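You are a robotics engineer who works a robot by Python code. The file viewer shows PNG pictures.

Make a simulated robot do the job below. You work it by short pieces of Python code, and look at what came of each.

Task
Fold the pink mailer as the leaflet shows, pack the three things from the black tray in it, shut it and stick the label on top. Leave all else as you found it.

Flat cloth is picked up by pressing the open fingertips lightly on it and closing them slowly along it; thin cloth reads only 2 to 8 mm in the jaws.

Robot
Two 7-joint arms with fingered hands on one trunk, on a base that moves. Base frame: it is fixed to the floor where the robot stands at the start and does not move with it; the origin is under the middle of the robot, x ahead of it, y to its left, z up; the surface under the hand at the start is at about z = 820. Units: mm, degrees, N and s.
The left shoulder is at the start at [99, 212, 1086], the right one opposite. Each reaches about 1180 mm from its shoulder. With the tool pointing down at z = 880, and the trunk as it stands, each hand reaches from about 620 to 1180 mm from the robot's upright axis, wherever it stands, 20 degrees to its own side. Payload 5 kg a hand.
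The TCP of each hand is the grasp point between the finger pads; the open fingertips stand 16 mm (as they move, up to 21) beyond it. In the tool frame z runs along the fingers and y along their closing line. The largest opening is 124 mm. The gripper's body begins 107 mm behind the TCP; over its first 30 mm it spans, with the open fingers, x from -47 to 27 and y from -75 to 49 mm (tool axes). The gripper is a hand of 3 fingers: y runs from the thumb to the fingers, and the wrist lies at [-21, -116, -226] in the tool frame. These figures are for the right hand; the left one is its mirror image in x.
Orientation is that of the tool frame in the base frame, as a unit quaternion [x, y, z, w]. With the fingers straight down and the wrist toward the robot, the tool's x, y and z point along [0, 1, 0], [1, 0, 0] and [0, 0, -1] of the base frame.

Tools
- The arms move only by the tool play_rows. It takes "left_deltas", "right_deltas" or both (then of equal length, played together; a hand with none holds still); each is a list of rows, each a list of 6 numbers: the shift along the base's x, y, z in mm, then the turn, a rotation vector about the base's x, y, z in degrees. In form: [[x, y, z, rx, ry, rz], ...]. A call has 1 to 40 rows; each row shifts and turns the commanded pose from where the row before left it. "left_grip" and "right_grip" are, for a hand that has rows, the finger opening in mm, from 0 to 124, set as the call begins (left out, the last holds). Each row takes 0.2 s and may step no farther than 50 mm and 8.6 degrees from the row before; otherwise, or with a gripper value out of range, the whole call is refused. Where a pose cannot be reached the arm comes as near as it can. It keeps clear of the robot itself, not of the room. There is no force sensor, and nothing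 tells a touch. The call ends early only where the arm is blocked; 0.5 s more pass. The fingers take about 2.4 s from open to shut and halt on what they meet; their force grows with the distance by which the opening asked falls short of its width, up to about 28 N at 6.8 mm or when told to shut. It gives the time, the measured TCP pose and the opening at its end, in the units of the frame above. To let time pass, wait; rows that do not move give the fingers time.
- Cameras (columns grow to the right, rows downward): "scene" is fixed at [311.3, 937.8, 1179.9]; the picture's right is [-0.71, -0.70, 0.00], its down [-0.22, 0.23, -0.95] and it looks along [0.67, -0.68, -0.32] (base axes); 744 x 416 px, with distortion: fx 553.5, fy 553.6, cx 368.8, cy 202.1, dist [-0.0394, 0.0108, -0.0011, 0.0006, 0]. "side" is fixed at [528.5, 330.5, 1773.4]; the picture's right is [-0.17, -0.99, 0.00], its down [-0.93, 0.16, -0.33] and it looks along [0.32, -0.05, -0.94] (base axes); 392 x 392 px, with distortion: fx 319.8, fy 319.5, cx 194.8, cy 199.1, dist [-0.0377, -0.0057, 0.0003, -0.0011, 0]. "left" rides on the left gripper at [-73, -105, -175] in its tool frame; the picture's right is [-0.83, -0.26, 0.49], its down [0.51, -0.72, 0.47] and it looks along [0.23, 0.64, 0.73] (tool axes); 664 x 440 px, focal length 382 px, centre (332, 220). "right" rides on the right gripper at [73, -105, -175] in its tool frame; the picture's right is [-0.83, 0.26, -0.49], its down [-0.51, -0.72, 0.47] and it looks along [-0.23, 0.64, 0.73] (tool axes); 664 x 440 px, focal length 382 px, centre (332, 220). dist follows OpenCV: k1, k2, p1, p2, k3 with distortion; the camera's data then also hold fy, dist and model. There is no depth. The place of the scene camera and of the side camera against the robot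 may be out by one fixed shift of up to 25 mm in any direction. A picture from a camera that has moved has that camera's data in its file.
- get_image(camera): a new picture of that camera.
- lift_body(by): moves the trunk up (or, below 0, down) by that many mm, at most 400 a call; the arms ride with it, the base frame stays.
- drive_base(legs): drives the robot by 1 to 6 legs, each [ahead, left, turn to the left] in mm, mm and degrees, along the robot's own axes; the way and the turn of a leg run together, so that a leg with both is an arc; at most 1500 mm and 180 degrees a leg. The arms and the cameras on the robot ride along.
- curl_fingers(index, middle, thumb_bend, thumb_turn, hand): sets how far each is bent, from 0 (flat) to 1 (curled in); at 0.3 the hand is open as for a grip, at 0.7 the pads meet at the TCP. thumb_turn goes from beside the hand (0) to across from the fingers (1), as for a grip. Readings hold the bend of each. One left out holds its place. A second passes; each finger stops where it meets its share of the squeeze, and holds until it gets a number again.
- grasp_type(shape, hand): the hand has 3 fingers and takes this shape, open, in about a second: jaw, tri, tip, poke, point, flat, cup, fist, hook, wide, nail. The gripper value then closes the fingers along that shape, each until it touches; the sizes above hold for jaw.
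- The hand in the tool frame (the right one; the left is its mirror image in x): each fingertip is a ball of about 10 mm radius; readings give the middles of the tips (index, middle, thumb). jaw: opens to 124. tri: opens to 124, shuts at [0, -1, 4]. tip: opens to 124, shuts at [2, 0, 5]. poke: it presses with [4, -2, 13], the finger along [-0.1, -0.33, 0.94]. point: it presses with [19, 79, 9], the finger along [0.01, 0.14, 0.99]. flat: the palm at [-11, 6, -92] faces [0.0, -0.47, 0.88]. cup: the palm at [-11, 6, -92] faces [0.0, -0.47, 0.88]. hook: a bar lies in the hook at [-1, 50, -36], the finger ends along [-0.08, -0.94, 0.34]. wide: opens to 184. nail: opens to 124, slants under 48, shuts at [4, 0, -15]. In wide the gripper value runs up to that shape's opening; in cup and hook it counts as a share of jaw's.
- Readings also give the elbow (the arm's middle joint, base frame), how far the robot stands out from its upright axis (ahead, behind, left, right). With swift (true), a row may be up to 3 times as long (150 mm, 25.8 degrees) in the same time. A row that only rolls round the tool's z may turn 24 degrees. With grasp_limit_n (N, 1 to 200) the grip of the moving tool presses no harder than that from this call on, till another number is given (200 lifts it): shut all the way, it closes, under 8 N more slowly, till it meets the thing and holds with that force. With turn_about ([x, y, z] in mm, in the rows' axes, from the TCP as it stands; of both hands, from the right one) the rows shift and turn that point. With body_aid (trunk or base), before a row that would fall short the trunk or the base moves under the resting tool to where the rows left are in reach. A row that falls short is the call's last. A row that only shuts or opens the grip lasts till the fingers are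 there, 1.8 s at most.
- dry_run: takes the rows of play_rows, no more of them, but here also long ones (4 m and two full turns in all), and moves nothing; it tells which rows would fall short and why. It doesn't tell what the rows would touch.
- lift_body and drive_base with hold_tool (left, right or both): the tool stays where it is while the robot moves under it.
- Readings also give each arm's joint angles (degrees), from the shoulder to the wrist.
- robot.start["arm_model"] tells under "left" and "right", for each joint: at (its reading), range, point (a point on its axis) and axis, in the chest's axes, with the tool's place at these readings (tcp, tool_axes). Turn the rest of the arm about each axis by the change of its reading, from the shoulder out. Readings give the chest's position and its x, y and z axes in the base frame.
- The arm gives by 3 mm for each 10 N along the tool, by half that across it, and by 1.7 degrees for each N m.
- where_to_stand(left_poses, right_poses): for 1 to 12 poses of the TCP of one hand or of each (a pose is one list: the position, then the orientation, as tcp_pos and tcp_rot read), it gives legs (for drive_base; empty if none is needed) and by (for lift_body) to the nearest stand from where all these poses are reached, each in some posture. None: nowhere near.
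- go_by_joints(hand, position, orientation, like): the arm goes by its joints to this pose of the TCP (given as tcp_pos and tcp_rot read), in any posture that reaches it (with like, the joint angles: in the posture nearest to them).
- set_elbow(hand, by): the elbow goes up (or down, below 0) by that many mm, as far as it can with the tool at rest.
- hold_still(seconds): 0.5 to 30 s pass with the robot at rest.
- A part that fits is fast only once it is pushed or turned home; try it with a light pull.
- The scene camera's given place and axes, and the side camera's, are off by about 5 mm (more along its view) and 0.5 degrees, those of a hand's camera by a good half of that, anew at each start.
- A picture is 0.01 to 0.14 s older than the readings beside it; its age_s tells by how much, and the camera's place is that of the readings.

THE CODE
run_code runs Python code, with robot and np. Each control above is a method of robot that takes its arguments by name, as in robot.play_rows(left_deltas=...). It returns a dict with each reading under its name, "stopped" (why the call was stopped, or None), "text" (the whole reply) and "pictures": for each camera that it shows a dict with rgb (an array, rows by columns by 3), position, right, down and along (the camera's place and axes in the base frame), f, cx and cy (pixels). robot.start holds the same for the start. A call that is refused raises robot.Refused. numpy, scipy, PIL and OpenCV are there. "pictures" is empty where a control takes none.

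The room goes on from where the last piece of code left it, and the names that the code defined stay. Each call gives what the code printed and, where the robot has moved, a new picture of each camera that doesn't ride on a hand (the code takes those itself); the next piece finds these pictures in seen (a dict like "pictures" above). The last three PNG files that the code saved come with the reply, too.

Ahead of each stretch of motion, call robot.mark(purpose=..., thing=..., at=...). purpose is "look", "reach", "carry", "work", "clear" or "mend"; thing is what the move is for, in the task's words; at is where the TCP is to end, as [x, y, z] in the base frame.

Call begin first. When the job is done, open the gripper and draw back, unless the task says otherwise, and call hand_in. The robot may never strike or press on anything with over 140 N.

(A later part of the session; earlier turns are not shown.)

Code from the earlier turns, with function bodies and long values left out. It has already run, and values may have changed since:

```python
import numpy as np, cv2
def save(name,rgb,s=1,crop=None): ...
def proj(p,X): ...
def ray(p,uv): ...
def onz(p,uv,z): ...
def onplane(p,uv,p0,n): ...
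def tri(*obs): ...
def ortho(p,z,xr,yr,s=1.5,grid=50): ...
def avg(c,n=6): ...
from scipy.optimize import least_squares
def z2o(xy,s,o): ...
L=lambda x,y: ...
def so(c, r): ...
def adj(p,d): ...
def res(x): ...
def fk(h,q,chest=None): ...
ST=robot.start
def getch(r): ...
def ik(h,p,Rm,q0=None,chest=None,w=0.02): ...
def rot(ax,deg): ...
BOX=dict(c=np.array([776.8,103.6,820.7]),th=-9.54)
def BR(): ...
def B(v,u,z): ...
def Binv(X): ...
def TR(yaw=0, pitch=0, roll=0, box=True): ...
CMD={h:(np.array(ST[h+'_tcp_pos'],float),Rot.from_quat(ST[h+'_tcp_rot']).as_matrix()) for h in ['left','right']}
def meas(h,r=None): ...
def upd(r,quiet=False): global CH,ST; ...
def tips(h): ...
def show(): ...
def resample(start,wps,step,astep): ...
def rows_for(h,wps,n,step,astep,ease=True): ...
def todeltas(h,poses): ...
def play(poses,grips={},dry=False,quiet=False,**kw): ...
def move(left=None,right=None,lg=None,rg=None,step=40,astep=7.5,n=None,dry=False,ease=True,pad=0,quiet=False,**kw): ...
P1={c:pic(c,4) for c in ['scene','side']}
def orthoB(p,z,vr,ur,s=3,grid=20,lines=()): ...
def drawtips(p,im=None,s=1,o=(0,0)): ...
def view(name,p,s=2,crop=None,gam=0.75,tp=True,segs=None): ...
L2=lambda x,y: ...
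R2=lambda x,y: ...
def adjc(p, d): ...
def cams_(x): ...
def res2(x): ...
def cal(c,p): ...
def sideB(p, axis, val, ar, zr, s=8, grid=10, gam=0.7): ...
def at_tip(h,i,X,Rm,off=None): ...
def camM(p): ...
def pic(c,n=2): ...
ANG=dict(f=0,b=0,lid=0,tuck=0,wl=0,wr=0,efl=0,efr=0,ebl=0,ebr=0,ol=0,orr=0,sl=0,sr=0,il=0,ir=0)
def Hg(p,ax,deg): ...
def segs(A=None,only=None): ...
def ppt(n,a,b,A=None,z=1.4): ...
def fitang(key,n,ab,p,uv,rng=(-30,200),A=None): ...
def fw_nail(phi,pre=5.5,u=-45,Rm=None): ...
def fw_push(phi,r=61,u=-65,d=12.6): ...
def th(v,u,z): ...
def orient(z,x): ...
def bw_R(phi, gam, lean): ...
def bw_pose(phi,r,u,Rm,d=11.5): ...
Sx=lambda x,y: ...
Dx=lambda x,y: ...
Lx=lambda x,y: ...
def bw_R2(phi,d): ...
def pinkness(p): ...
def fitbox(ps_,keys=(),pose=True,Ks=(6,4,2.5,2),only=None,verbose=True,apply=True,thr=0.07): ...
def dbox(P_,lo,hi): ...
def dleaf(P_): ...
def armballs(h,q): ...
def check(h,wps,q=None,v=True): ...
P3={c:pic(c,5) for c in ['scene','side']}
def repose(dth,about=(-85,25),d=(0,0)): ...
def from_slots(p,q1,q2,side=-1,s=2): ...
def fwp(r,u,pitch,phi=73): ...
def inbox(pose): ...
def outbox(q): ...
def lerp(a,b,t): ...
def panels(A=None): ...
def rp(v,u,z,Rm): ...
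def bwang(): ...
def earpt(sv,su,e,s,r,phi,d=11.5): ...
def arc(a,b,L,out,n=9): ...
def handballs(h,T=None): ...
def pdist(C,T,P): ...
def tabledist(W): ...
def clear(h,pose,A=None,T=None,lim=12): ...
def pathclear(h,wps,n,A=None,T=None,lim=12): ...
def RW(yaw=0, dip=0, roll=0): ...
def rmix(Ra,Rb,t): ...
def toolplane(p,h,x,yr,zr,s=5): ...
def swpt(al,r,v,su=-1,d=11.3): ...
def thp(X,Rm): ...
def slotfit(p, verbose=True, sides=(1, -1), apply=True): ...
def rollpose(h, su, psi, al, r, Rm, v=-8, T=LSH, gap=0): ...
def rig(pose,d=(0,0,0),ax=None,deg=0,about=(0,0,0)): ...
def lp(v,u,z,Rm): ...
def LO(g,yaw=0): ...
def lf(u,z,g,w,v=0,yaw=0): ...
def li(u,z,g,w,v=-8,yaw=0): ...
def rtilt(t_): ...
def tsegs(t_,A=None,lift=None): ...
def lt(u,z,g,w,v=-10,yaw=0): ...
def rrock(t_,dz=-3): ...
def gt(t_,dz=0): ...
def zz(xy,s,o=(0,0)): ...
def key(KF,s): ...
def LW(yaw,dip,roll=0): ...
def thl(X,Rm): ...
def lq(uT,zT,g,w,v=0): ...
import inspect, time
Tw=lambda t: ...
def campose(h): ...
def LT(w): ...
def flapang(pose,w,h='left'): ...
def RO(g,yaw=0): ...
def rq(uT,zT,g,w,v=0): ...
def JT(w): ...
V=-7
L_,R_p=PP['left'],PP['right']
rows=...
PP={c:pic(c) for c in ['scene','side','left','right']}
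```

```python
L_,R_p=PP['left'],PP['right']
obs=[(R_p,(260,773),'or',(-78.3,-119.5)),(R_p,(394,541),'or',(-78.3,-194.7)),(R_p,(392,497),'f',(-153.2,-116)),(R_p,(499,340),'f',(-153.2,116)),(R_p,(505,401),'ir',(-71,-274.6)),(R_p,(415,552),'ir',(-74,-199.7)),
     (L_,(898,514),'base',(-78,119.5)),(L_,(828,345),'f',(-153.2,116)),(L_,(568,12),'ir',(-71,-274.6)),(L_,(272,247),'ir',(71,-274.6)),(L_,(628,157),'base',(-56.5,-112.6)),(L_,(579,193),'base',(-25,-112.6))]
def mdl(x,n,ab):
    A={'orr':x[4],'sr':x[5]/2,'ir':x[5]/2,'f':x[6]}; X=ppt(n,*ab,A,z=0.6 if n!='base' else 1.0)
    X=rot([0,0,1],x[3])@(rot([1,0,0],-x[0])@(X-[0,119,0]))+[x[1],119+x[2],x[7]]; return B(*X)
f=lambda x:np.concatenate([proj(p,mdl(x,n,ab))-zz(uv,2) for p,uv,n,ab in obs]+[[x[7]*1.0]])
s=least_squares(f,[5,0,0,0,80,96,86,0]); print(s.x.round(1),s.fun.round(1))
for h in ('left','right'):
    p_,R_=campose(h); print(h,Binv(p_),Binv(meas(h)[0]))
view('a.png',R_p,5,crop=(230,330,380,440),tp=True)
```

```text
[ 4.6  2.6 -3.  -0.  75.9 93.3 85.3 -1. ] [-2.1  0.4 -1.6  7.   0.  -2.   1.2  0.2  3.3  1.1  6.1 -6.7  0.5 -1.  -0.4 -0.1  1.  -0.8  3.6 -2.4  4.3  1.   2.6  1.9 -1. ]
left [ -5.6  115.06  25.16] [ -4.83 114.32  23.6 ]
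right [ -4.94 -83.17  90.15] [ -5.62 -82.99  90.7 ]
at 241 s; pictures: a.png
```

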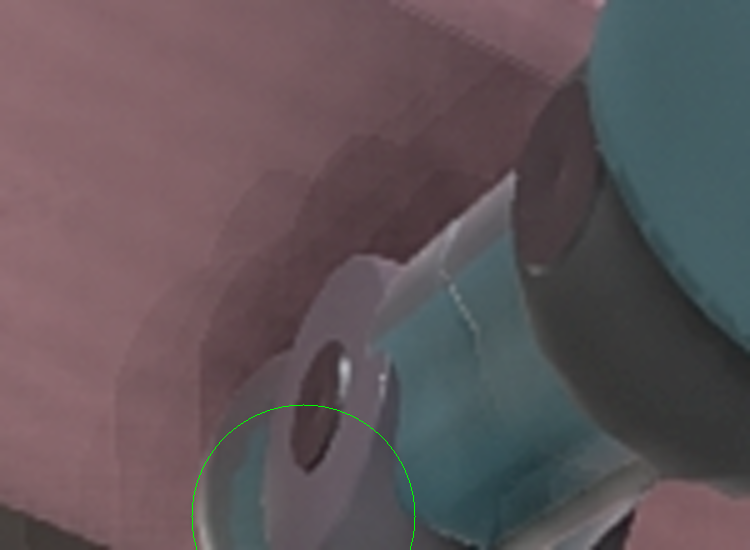

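```python
rows=[(-126,50,54,96),(-122,45,52,96),(-118,42,50,96),(-115,41,48,96)]
play({'right':[rq(a,b,c,d,v=V) for a,b,c,d in rows]+[rq(*rows[-1],v=V)]})
print(ST['right_fingertips'],ST['right_bend'])
time.sleep(0.5)
PP={c:pic(c) for c in ['side','left','right']}
view('a.png',PP['left'],4,crop=(170,0,400,200),segs=segs(only=['base','or','ir','slot-1-1','slot-11']))
view('c.png',PP['right'],2,segs=segs(only=['base','or','ir']))
```

```text
t 242.8
left box [ -6.5 117.8  23.9] err [-0.5  2.3 -0.6] [ 0.2  0.2 -0. ] w 12.0 tips [[-16.0, 107.3, 20.8], [8.4, 108.1, 24.2], [-5.6, 131.6, 20.6]] elb [399.4, 448.2, 1077.6] q [74.0, 33.0, -59.0, 75.0, 99.0, -79.0, -77.0]
right box [ -4.2 -77.6  82.7] err [ 2.8 -3.  -0.1] [-0.7  0.   0. ] w 100.5 tips [[-13.3, -31.2, 117.5], [11.3, -30.6, 117.4], [-4.3, -124.6, 36.5]] elb [294.2, -574.5, 1114.4] q [69.0, 54.0, -73.0, 98.0, -26.0, 29.0, 83.0]
[[9.0, 57.8, 4.5], [-15.6, 58.1, 5.0], [0.2, -65.8, 3.6]] [0.39, 0.39, 0.36, 0.98]
at 243 s; pictures: scene, side, a.png, c.png
```

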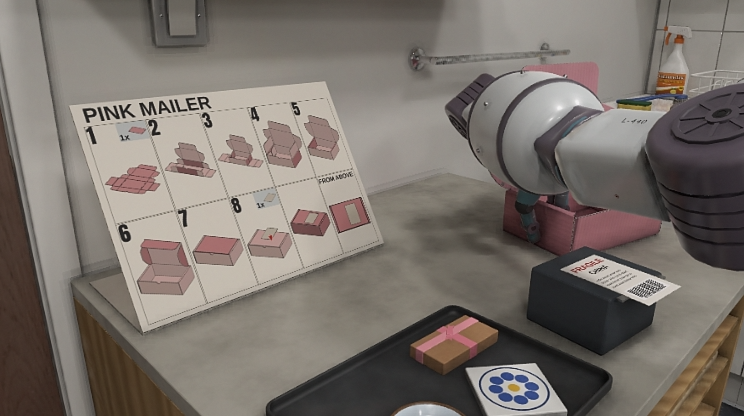

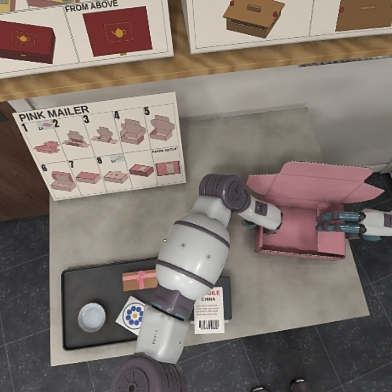

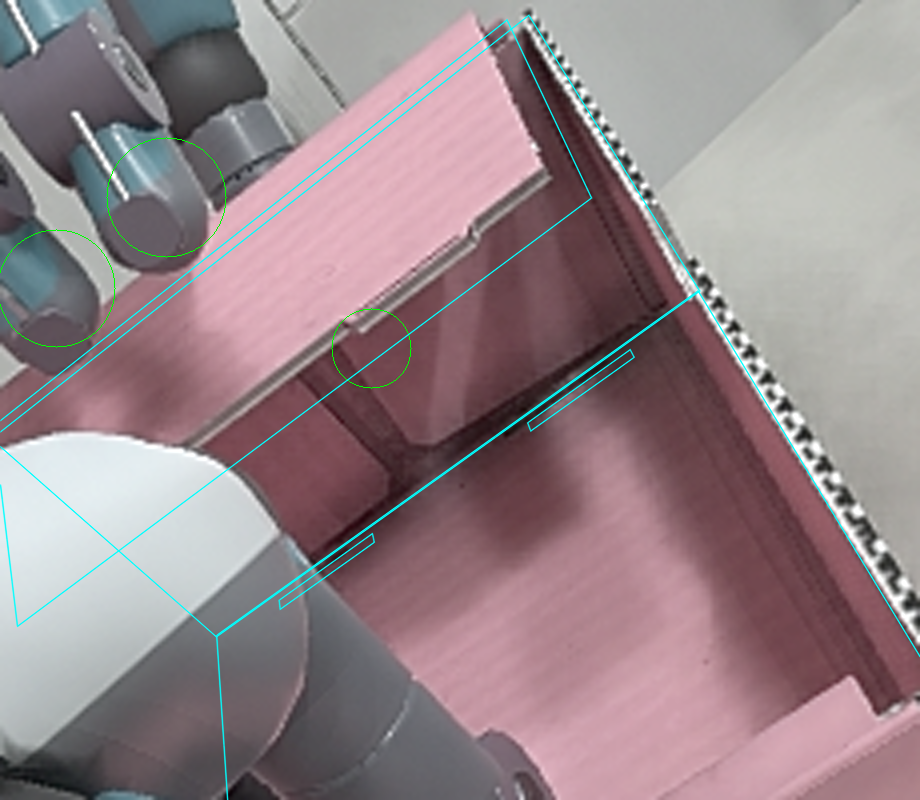

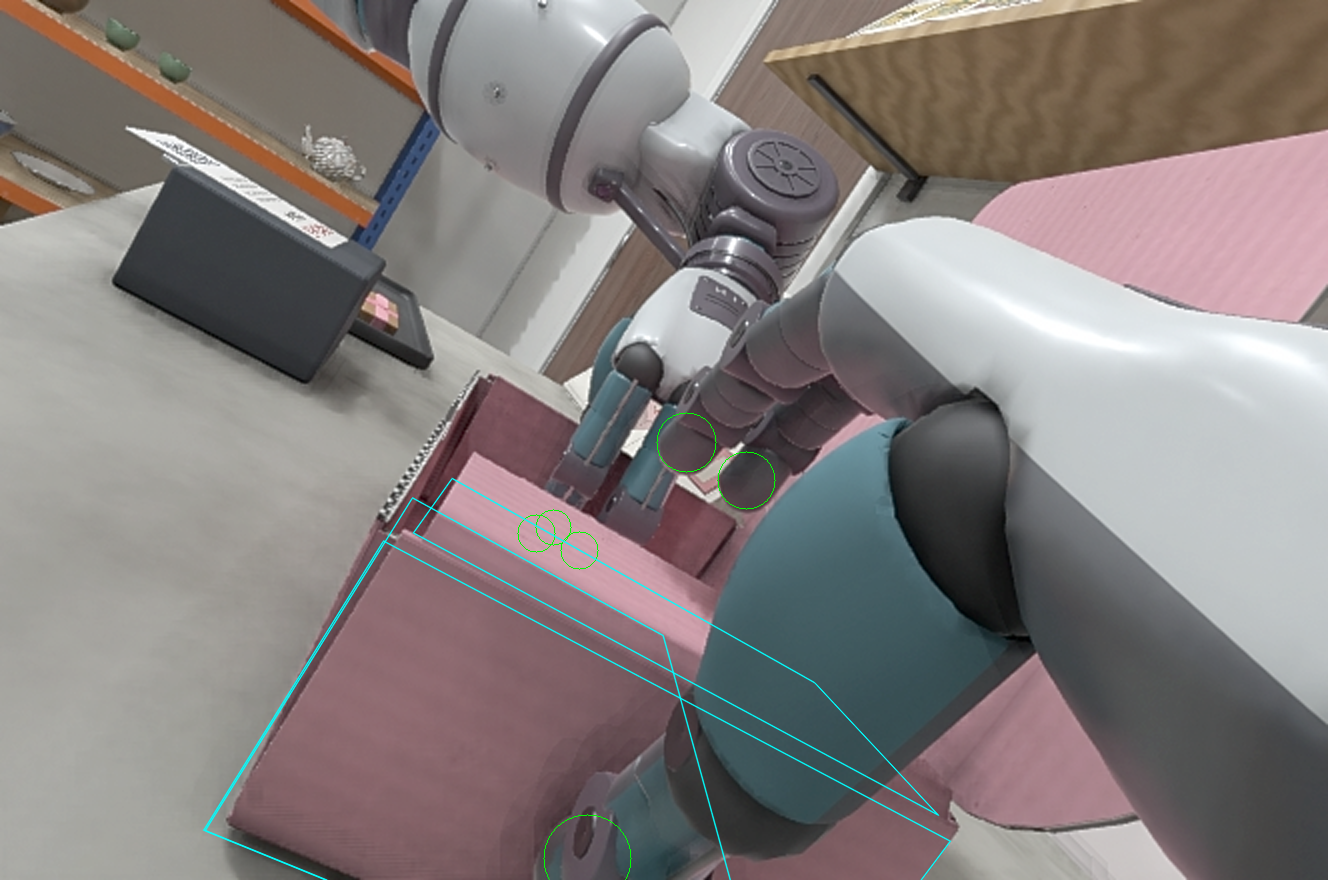

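```python
L_,R_p=PP['left'],PP['right']
l4=lambda a,b:tuple((zz((a,b),4,(170,0))+.5)*2-.5)
obs=[(R_p,(227,823),'or',(-78.3,-119.5)),(R_p,(389,533),'or',(-78.3,-194.7)),(R_p,(379,520),'f',(-153.2,-116)),(R_p,(478,372),'f',(-153.2,116)),(R_p,(474,455),'ir',(-71,-274.6)),(R_p,(405,534),'ir',(-74,-199.7)),(R_p,(957,826),'or',(78.3,-194.7)),
     (L_,l4(545,172),'ir',(-71,-274.6)),(L_,l4(472,13),'ir',(-74,-199.7)),(L_,l4(612,363),'base',(-56.5,-112.6)),(L_,l4(510,433),'base',(-25,-112.6)),(L_,l4(527,15),'f',(-153.2,-116))]
s=least_squares(f,[2,0,3,0,86,96,86,0]); print(s.x.round(1),s.fun.round(1))
view('a.png',R_p,6,crop=(100,220,260,430),tp=False)
```

```text
[ 0.5 -1.   3.5  0.7 88.7 92.8 87.2 -0.6] [-3.7 -1.8  2.6  3.1  0.9  1.8  0.1 -0.6 -2.  -0.5 10.9 -4.  -0.3  4.5  3.8 -3.2  5.2  0.2  3.6 -1.   3.3  0.1  2.8 -1.1 -0.6]
at 243 s; pictures: a.png
```

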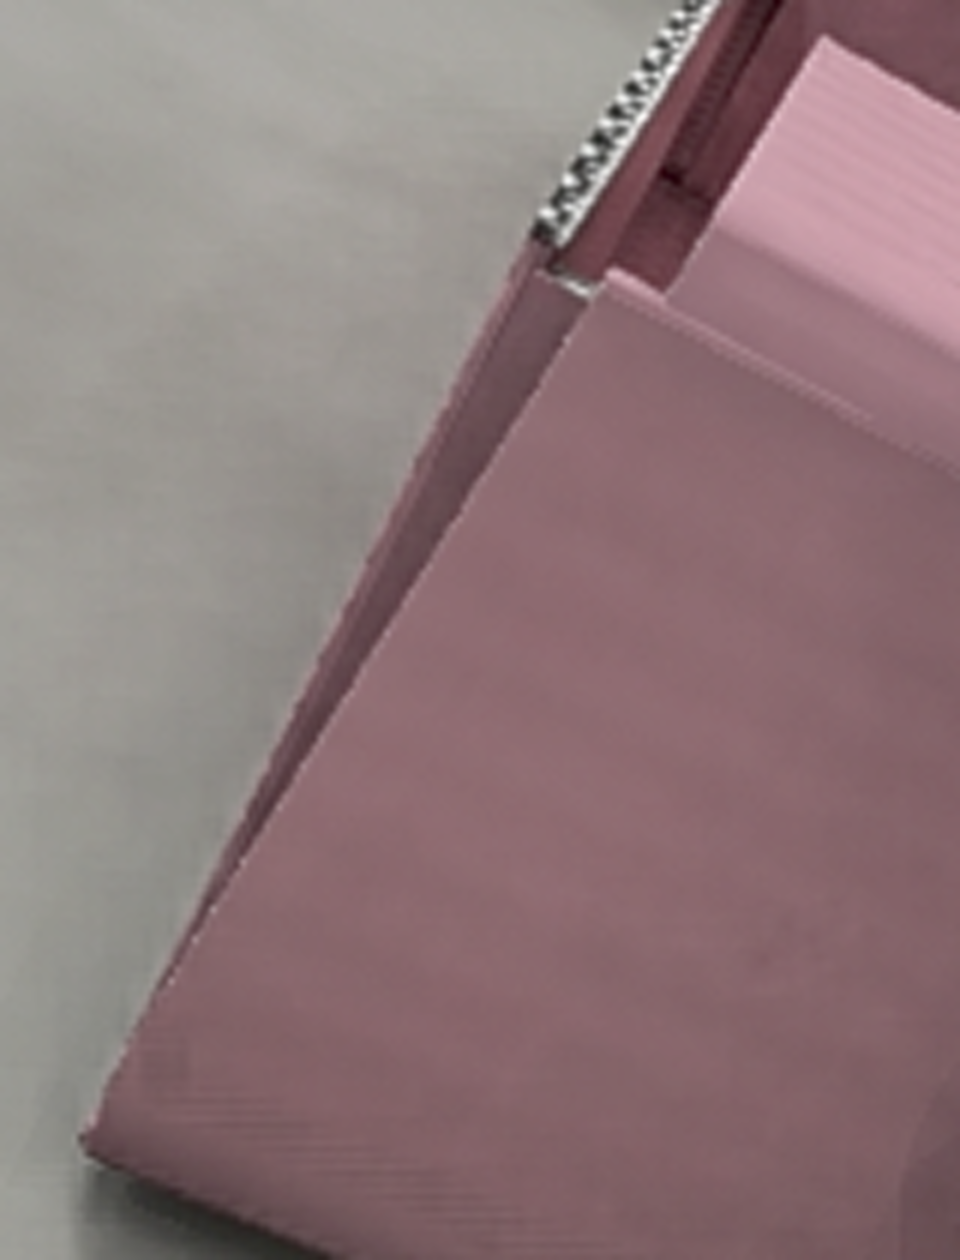

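```python
robot.mark(purpose='work',thing='right inner flap of the pink mailer',at=rq(-117,36,89,24,v=V)[0].tolist())
rows=[(-115,41,48,88),(-115,41,48,78),(-115.5,41,48,68),(-116,41,48,58)]
play({'right':[rq(a,b,c,d,v=V) for a,b,c,d in rows]},{'right':58},quiet=False)
rows=[(-115,41,55,50),(-115,40,62,40),(-115,39,69,30),(-115,38,76,24),(-116,37,83,24),(-117,35,89,24)]
play({'right':[rq(a,b,c,d,v=V) for a,b,c,d in rows]},{'right':24})
print(ST['right_fingertips'],ST['right_bend'])
time.sleep(0.4)
PP={c:pic(c) for c in ['side','left','right']}
ANG.update(orr=90,sr=77,ir=77)
view('a.png',PP['left'],4,crop=(170,0,400,200),segs=segs(only=['base','or','ir','slot-1-1','slot-11']))
view('c.png',PP['right'],2,segs=None)
```

```text
t 244.1
left box [ -5.  115.6  24.4] err [ 1.   0.1 -0.1] [ 0.2  0.2 -0. ] w 12.0 tips [[-14.5, 105.1, 21.3], [9.9, 105.9, 24.7], [-4.1, 129.4, 21.1]] elb [395.8, 447.7, 1075.9] q [74.0, 33.0, -59.0, 75.0, 99.0, -79.0, -77.0]
right box [ -5.2 -90.8  69.6] err [ 1.8 -1.1 -0.5] [-0.1 -0.   0. ] w 85.4 tips [[-14.7, -57.7, 91.5], [10.2, -57.1, 93.7], [-5.4, -135.0, 25.1]] elb [282.6, -576.4, 1108.5] q [67.0, 54.0, -72.0, 97.0, -24.0, 31.0, 81.0]
t 245.9
left box [ -5.2 115.5  24.1] err [ 0.8 -0.  -0.4] [ 0.1  0.2 -0. ] w 12.2 tips [[-14.7, 104.9, 21.1], [10.9, 104.0, 24.9], [-5.6, 128.5, 21.0]] elb [401.3, 451.7, 1076.8] q [74.0, 33.0, -59.0, 76.0, 99.0, -80.0, -77.0]
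right box [ -4.9 -95.6  38.9] err [ 2.1 -0.5 -0.5] [ 0.  -0.1 -0.1] w 64.2 tips [[-12.8, -63.3, 34.1], [11.2, -62.8, 34.9], [-4.3, -144.4, 35.0]] elb [430.4, -507.6, 1320.0] q [116.0, 42.0, -127.0, 101.0, -68.0, 22.0, 146.0]
[[8.0, 32.2, 5.4], [-16.0, 32.8, 4.6], [-0.7, -48.9, 3.0]] [0.56, 0.55, 0.44, 0.99]
at 248 s; pictures: scene, side, a.png, c.png
```

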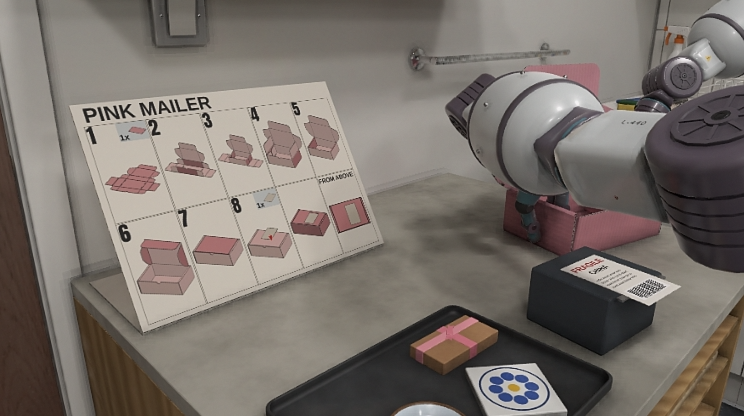

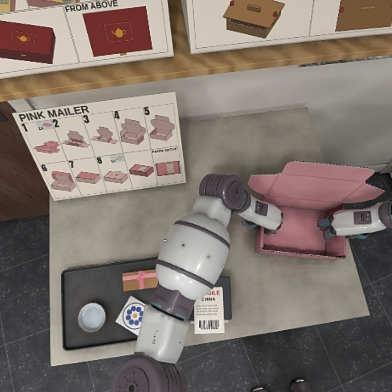

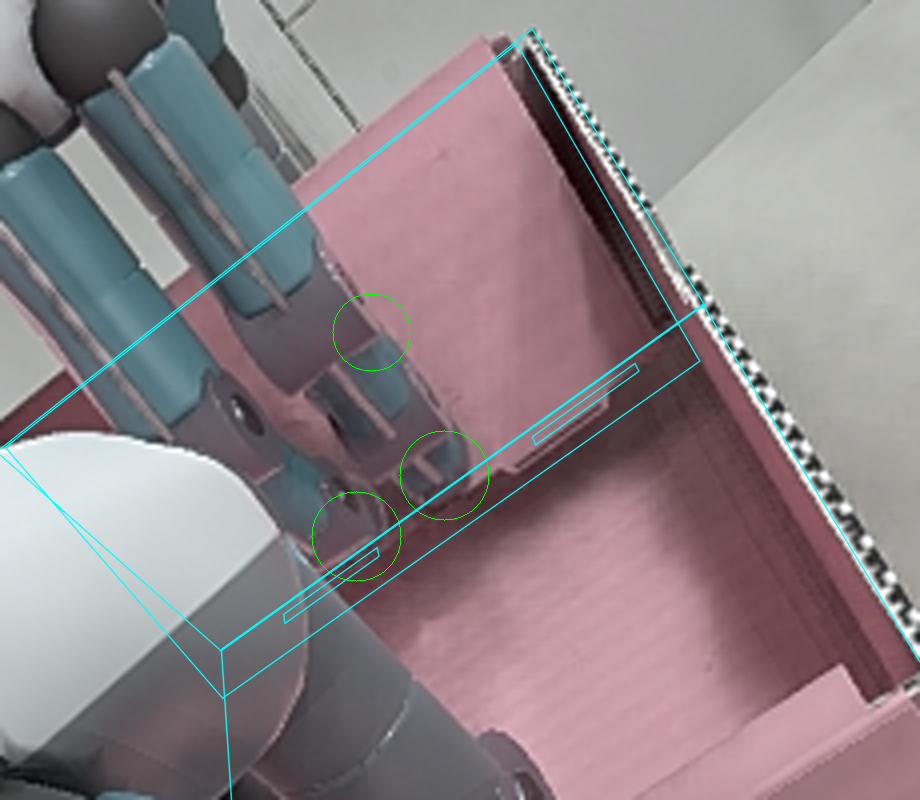

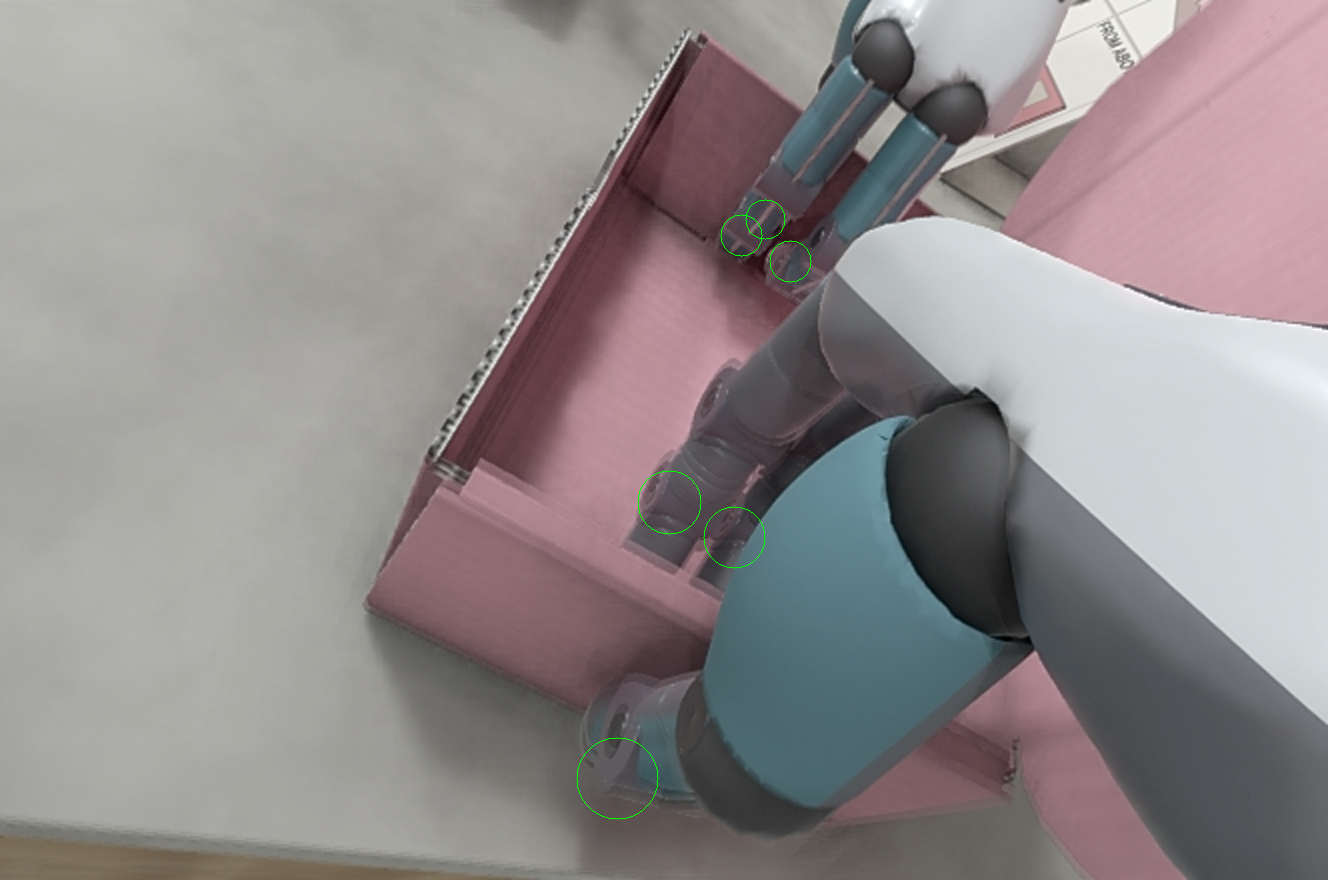

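```python
PP={c:pic(c) for c in ['side','left','right']}
view('a.png',PP['left'],4,crop=(170,0,400,200),segs=None,tp=False)
view('c.png',PP['right'],2,segs=None,tp=False)
L_,R_p=PP['left'],PP['right']
```

```text
at 248 s; pictures: a.png, c.png
```

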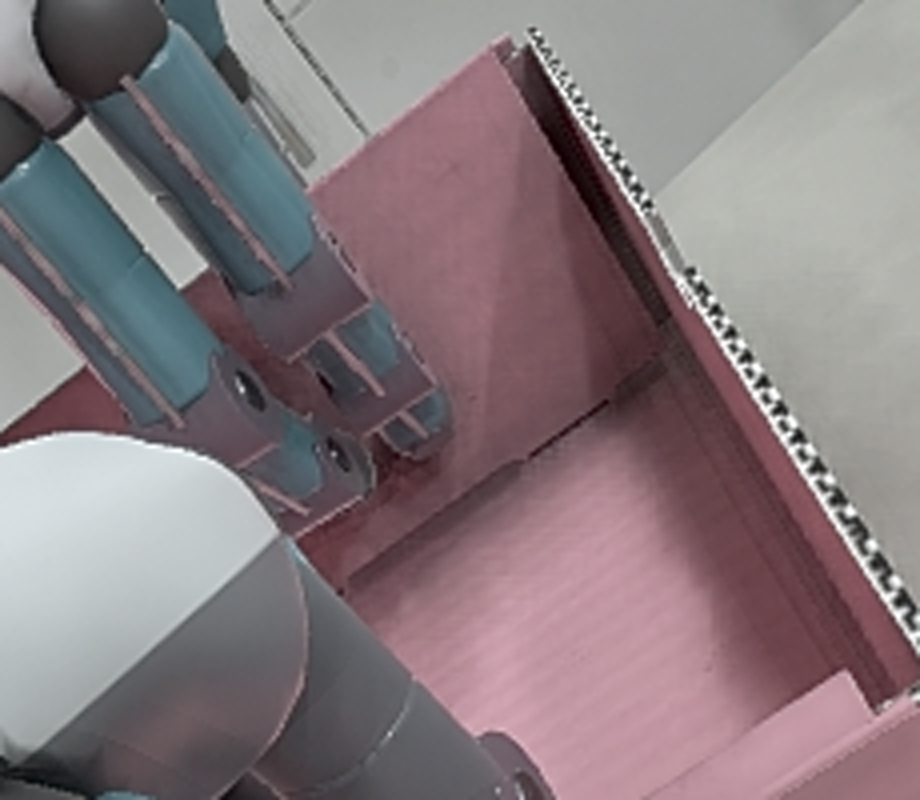

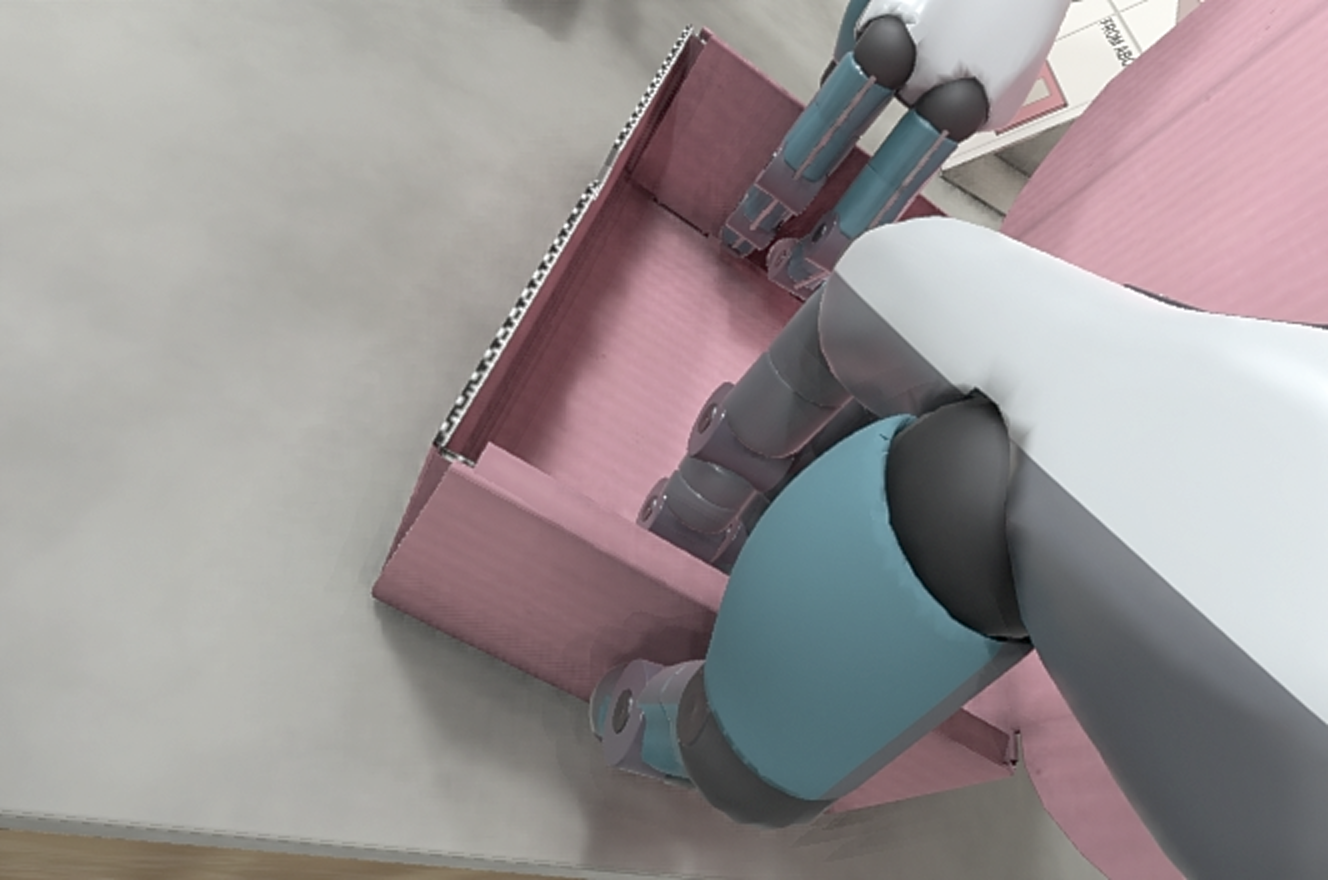

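```python
robot.mark(purpose='work',thing='right inner flap tabs into the slots',at=B(V,-114,26).tolist())
play({'right':[(B(V,-98.5,33),RO(91)),(B(V,-101,26),RO(93))]},quiet=False)
play({'right':[(B(V,u_,z_),RO(g_)) for u_,z_,g_ in [(-103,25.5,93),(-105.5,25.5,92),(-108,26,90.5),(-110.5,26,89),(-112.5,26.5,87.5),(-114,26.5,86.5),(-114,26.5,86.5)]]},{'right':0})
print(ST['right_fingertips'],ST['right_bend'])
time.sleep(0.6)
PP={c:pic(c) for c in ['side','left','right']}
ANG.update(orr=90,sr=90,ir=89)
view('a.png',PP['left'],4,crop=(170,0,400,200),segs=None)
view('c.png',PP['right'],2,segs=None)
```

```text
t 248.9
left box [ -5.6 115.1  23.8] err [ 0.4 -0.4 -0.7] [ 0.1  0.1 -0. ] w 12.2 tips [[-15.1, 104.6, 20.7], [10.5, 103.7, 24.7], [-6.0, 128.2, 20.7]] elb [401.3, 451.7, 1076.8] q [74.0, 34.0, -59.0, 76.0, 99.0, -79.0, -77.0]
right box [  -5.1 -101.    25.6] err [ 1.9  0.  -0.4] [-0.  -0.1 -0. ] w 15.7 tips [[-12.8, -92.2, 20.7], [11.5, -92.2, 20.8], [-4.8, -130.0, 23.8]] elb [442.4, -496.9, 1335.4] q [118.0, 39.0, -130.0, 100.0, -70.0, 23.0, 149.0]
t 250.8
left box [ -5.8 112.7  23.6] err [ 0.2 -2.8 -0.9] [-0.   0.1 -0. ] w 11.5 tips [[-14.6, 101.3, 20.4], [7.7, 101.5, 23.8], [-7.1, 125.1, 21.1]] elb [399.8, 448.4, 1073.0] q [74.0, 33.0, -59.0, 76.0, 99.0, -79.0, -77.0]
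right box [  -4.3 -112.6   26.3] err [ 2.7  1.4 -0.2] [ 0.1  0.  -0.3] w 6.6 tips [[-12.6, -106.2, 22.1], [11.7, -105.5, 22.7], [-4.1, -130.4, 23.8]] elb [410.7, -532.5, 1300.4] q [113.0, 45.0, -124.0, 101.0, -65.0, 21.0, 139.0]
[[8.3, 6.1, 4.6], [-16.0, 7.0, 4.0], [-0.3, -17.9, 1.4]] [0.71, 0.71, 0.64, 1.0]
at 251 s; pictures: scene, side, a.png, c.png
```

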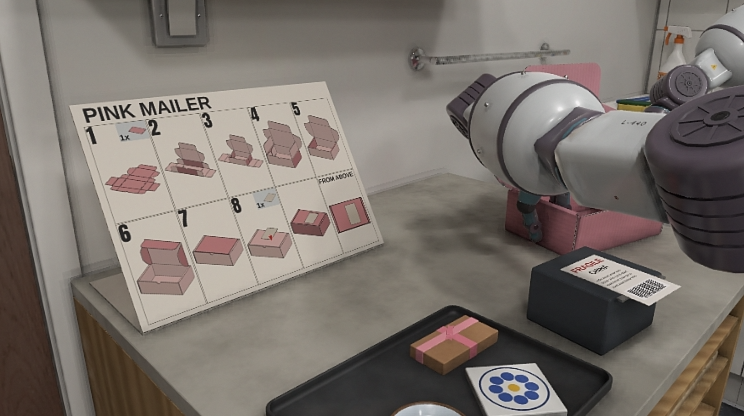

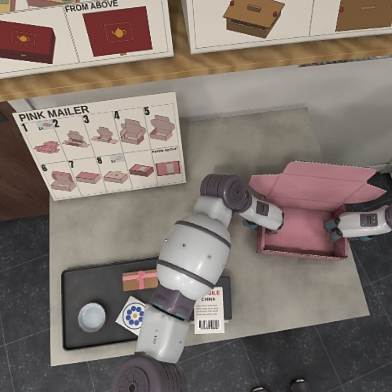

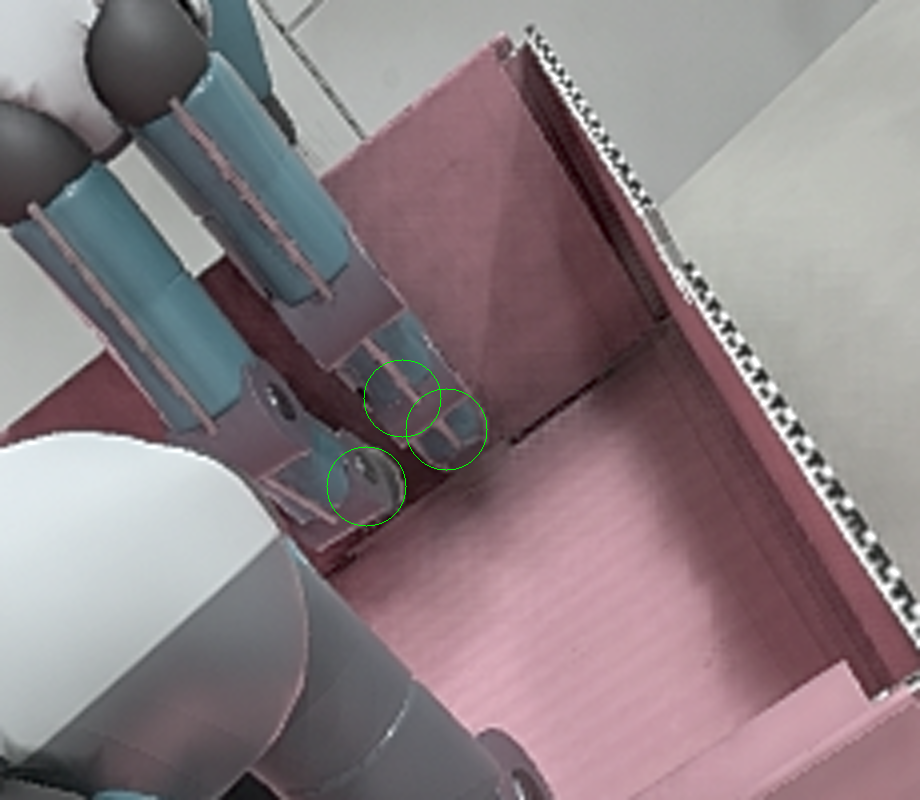

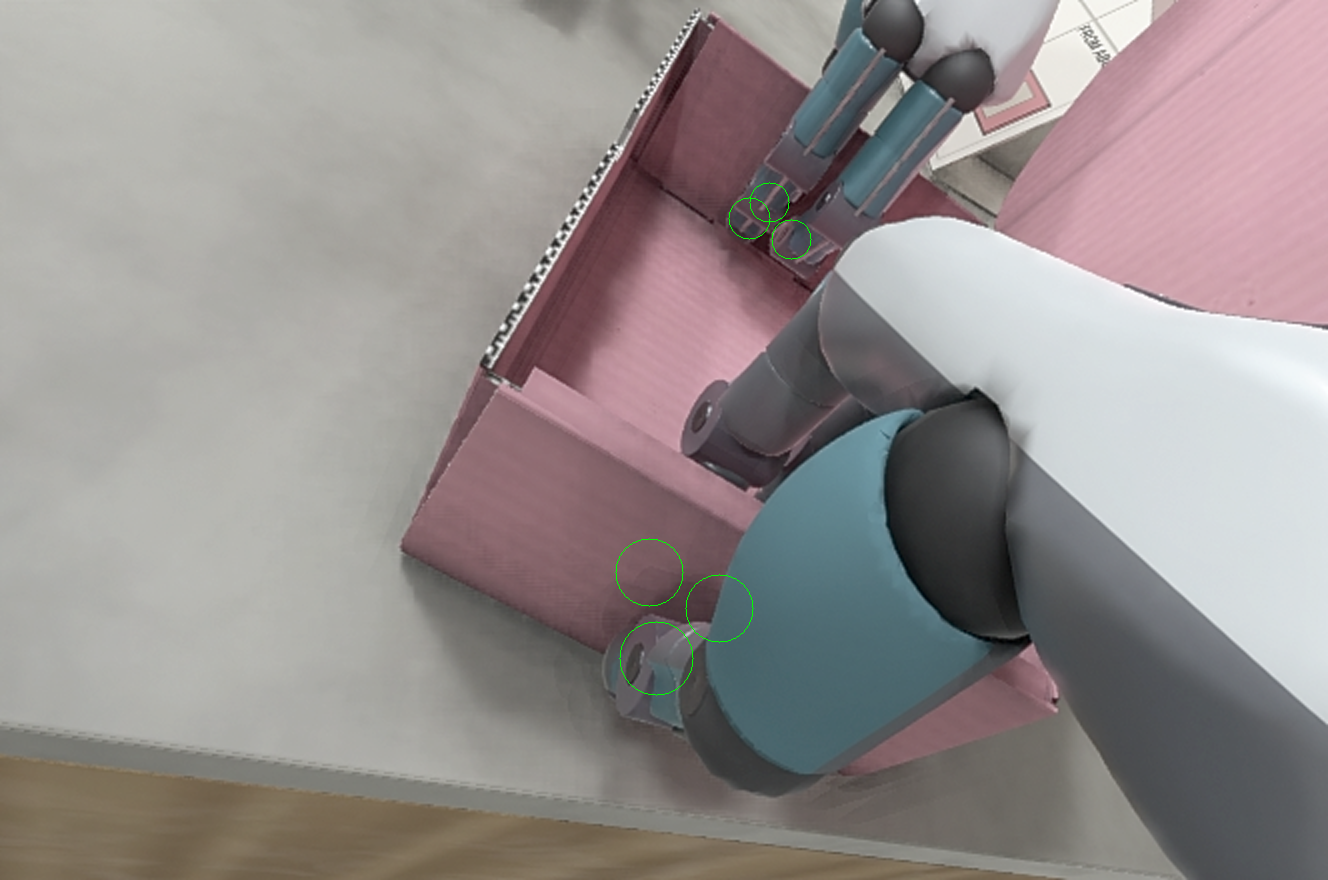

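```python
PP={c:pic(c,4) for c in ['scene','side']}
print(P3.keys(),P1.keys())
view('a.png',P3['scene'],4,crop=(260,290,620,416),tp=False)
view('b.png',P3['side'],8,crop=(55,255,190,355),tp=False)
view('c.png',PP['side'],8,crop=(55,255,190,355),tp=False)
```

```text
dict_keys(['scene', 'side']) dict_keys(['scene', 'side'])
at 251 s; pictures: a.png, b.png, c.png
```

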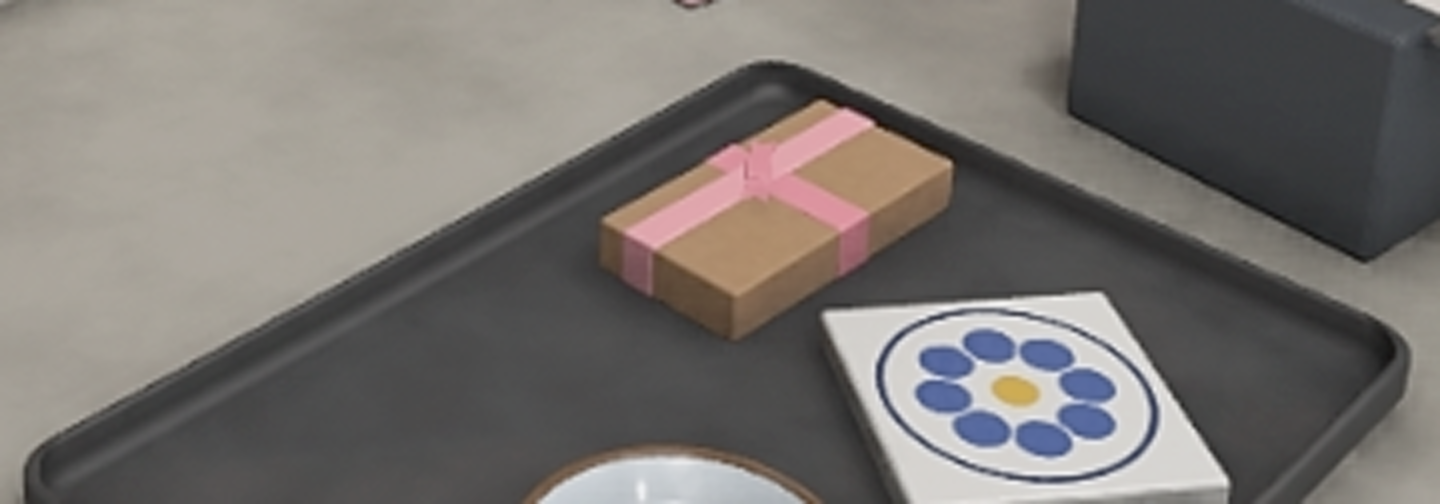

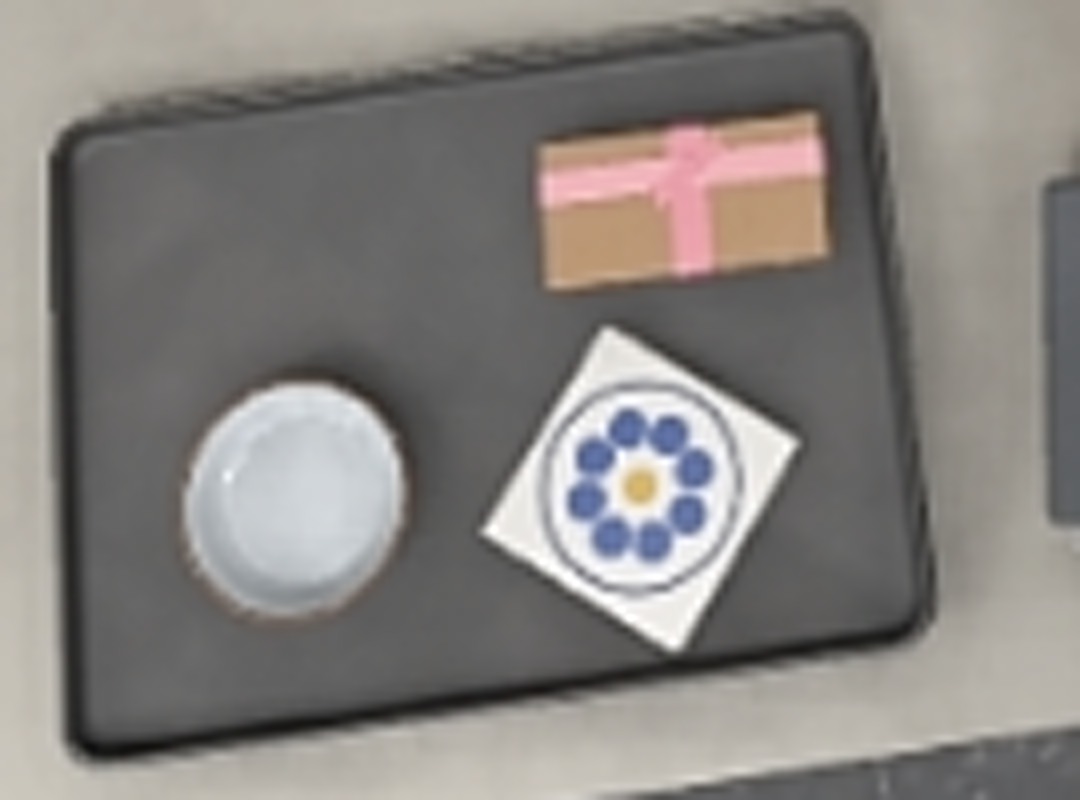

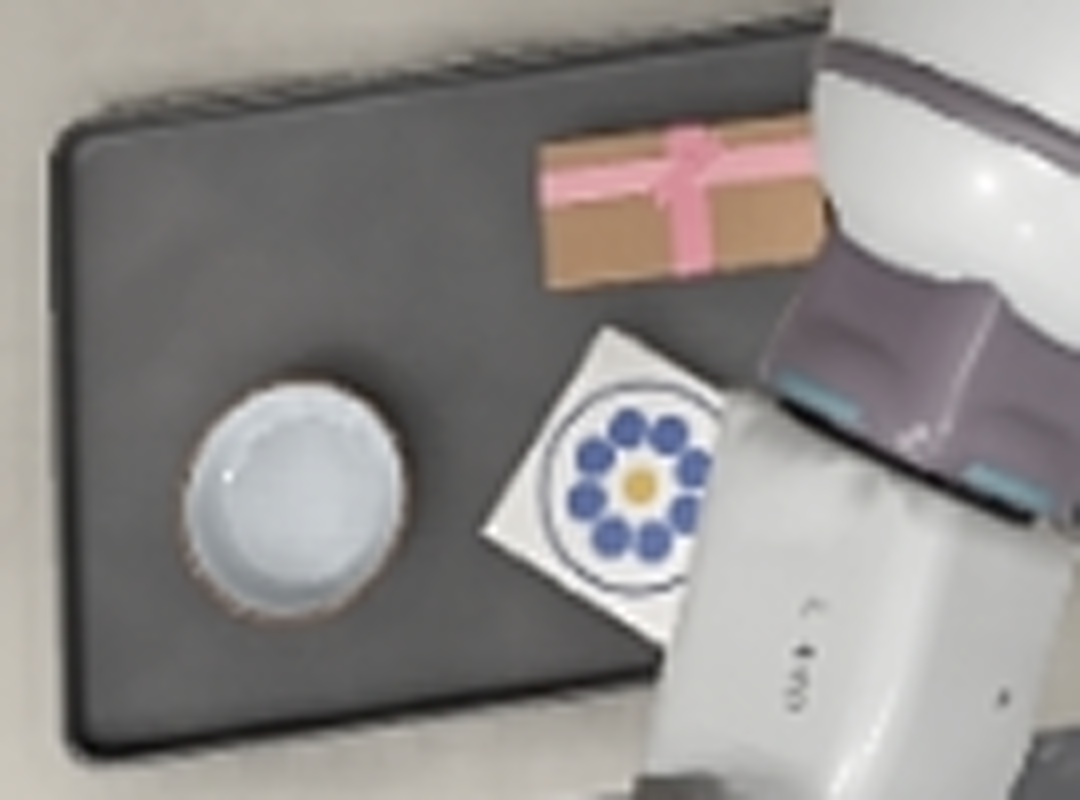

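```python
sc,sd=P3['scene'],P3['side']; a4=lambda p:zz(p,4,(260,290)); b8=lambda p:zz(p,8,(55,255))
for n,a,b in [('gift far-left',(601,221),(537,146)),('gift far-right',(822,100),(818,112)),('gift near-right',(952,161),(829,256)),('gift near-left',(736,291),(548,289)),
              ('tile far',(822,310),(606,322)),('tile right',(1103,292),(802,441)),('tile near',(1229,484),(680,652)),('tile centre',(1016,390),(641,485))]:
    X,e=tri((sc,a4(a)),(sd,b8(b))); print(n,X.round(1),np.round(e,1))
X,_=tri((sc,a4((736,291))),(sd,b8((548,289))))
print('gift bottom',onplane(sc,a4((733,341)),X,sc['along']*[1,1,0]).round(1))
X,_=tri((sc,a4((822,310))),(sd,b8((606,322))))
print('tile bottom',onplane(sc,a4((822,338)),X,sc['along']*[1,1,0]).round(1))
print('tile left',onz(sd,b8((481,532)),X[2]).round(1))
# bowl rim
rim_sd=[(175,505),(297,372),(414,488),(290,627),(205,410),(385,405),(380,582),(205,592)]
rim_sc=[(526,500),(565,470),(620,451),(680,444),(740,455),(790,475),(820,500)]
def f(x):
    r=[np.linalg.norm(onz(sd,b8(p),x[2])[:2]-x[:2])-x[3] for p in rim_sd]+[np.linalg.norm(onz(sc,a4(p),x[2])[:2]-x[:2])-x[3] for p in rim_sc]; return np.array(r)
s=least_squares(f,[557,620,860,38]); print('bowl',s.x.round(1),s.fun.round(1))
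for n,a,b in [('tray far-right',(775,62),(855,20)),('tray near-right',(1405,350),(928,630)),('tray far-left',(28,465),(60,135))]:
    X,e=tri((sc,a4(a)),(sd,b8(b))); print(n,X.round(1),np.round(e,1))
print('tray near-left',onz(sd,b8((75,755)),836).round(1))
```

```text
gift far-left [661.  531.7 840.1] [0.6 0.2]
gift far-right [656.1 430.8 839.9] [0.4 0.2]
gift near-right [606.1 434.  840.4] [0.2 0.1]
gift near-left [611.2 533.  841.2] [0. 0.]
tile far [596.4 515.  833.7] [0.8 0.3]
tile right [545.7 452.4 832.8] [0. 0.]
tile near [484.4 502.8 832.3] [0.2 0.1]
tile centre [540.1 509.1 834.1] [0.7 0.2]
gift bottom [611.3 533.1 825.2]
tile bottom [595.4 514.  824.4]
tile left [534.5 565.9 833.7]
bowl [555.9 626.7 841.1  41.9] [-0.3  0.2 -0.7 -0.2  3.1  0.3 -0.2 -0.3 -1.9 -1.5 -0.9  0.7  0.7  1.1 -0.1]
tray far-right [687.2 413.3 834.5] [0.6 0.3]
tray near-right [476.3 418.1 831.1] [0.9 0.3]
tray far-left [695.1 704.4 834. ] [0. 0.]
tray near-left [485.5 708.5 836. ]
at 251 s; pictures: none, as the robot has not moved
```

```python
def T2(pose,c0,th0,c1,th1,dz=0):
    Q=rot([0,0,1],th1-th0); return (np.array(c1)+Q@(pose[0]-c0)+[0,0,dz],Q@pose[1])
c0=B(0,-2.5,0); th0=BOX['th']; c1=np.array([680.,45,820]); print(c0,th0)
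pl=rig(CMD['left'],(0,-2.0,0)); pr=rig(CMD['right'],(0,0.8,0))
ts=[0.04,0.17,0.35,0.55,0.75,0.92,1,1]; dzs=[2,4,4,4,4,3,0.5,-0.3]
PL=[T2(pl,c0,th0,c0+(c1-c0)*t,th0*(1-t),dz) for t,dz in zip(ts,dzs)]
PR=[T2(pr,c0,th0,c0+(c1-c0)*t,th0*(1-t),dz) for t,dz in zip(ts,dzs)]
check('left',PL[::3]+[PL[-1]]); check('right',PR[::3]+[PR[-1]])
r=play({'left':PL,'right':PR},dry=True)
for w in (56,86,92):
    C,r_,nm=handballs('right',JT(w)); m=C[:,2]>-70
    print(w,(C[m,1]+r_[m]).max().round(),(C[m,1]-r_[m]).min().round())
```

```text
[697.33  -2.75 820.  ] -16.560000000000002
[ -9. 115.  26.] [ 74.  34. -59.  77.  99. -79. -75.] err 0.0 elb [ 396.  455. 1074.] {}
[-41. 134.  28.] [ 70.  41. -57.  85.  98. -73. -67.] err 0.0 elb [ 358.  500. 1072.] {}
[-69. 148.  25.] [ 67.  46. -56.  92.  96. -67. -60.] err 0.0 elb [ 324.  534. 1074.] {}
[-69. 148.  24.] [ 67.  46. -56.  92.  96. -67. -60.] err 0.0 elb [ 324.  533. 1073.] {}
[  -7. -112.   28.] [ 113.   45. -123.  102.  -65.   22.  139.] err 0.0 elb [ 410. -531. 1299.] {}
[ -6. -90.  30.] [ 109.   44. -117.   97.  -59.   30.  127.] err 0.0 elb [ 421. -518. 1277.] {}
[ -5. -70.  27.] [ 106.   41. -113.   93.  -56.   36.  118.] err 0.0 elb [ 435. -498. 1259.] {}
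[ -5. -70.  26.] [ 106.   41. -113.   93.  -56.   36.  118.] err 0.0 elb [ 435. -498. 1259.] {}
every row is in reach
left fingertips at the last pose, as now bent (base frame): [[665.0, 149.0, 841.0], [688.0, 149.0, 844.0], [673.0, 173.0, 841.0]]
right fingertips at the last pose, as now bent (base frame): [[668.0, -61.0, 843.0], [691.0, -60.0, 843.0], [675.0, -84.0, 843.0]]
56 71.0 -73.0
86 78.0 -79.0
92 79.0 -80.0
at 251 s; pictures: scene, side
```

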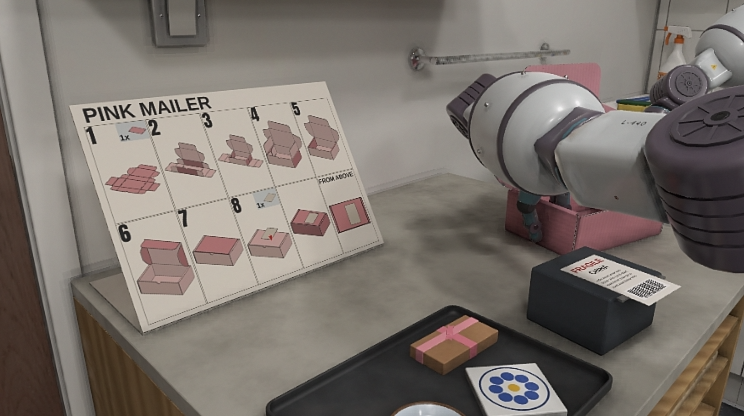

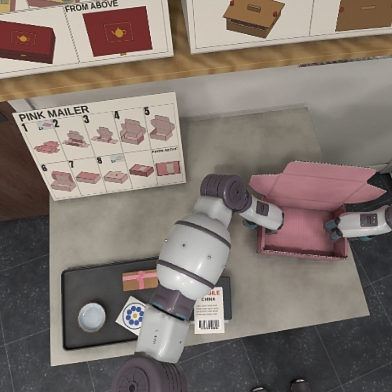

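```python
robot.mark(purpose='carry',thing='pink mailer',at=PL[-1][0].tolist())
play({'left':PL,'right':PR},quiet=True)
BOX['c']=c1.copy(); BOX['th']=0.0
show()
PP={c:pic(c) for c in ['scene','side','left','right']}
ANG.update(f=87,b=90,lid=0)
S=segs()
view('a.png',PP['left'],2,segs=segs(only=['base','or','ol','f','slot-1-1','slot-11']))
view('b.png',PP['side'],6,crop=(225,140,392,290),segs=S)
view('c.png',PP['right'],2,segs=segs(only=['base','or','ol','f','slot1-1','slot11']))
```

```text
t 252.7
left box [ -7.7 114.3  24.2] err [-1.7 -1.7  0. ] [ 0.1 -0.1  0. ] w 11.4 tips [[-16.5, 103.0, 20.9], [5.8, 103.1, 24.4], [-9.0, 126.8, 21.7]] elb [322.4, 530.5, 1075.9] q [67.0, 46.0, -56.0, 92.0, 96.0, -67.0, -60.0]
right box [  -6.  -109.8   26.8] err [1.  0.9 0.6] [0.3 0.1 0. ] w 6.5 tips [[-10.2, -103.5, 23.4], [10.0, -102.6, 23.2], [-4.6, -127.4, 23.1]] elb [435.0, -492.2, 1255.0] q [105.0, 40.0, -112.0, 92.0, -56.0, 37.0, 117.0]
at 253 s; pictures: scene, side, a.png, b.png, c.png
```

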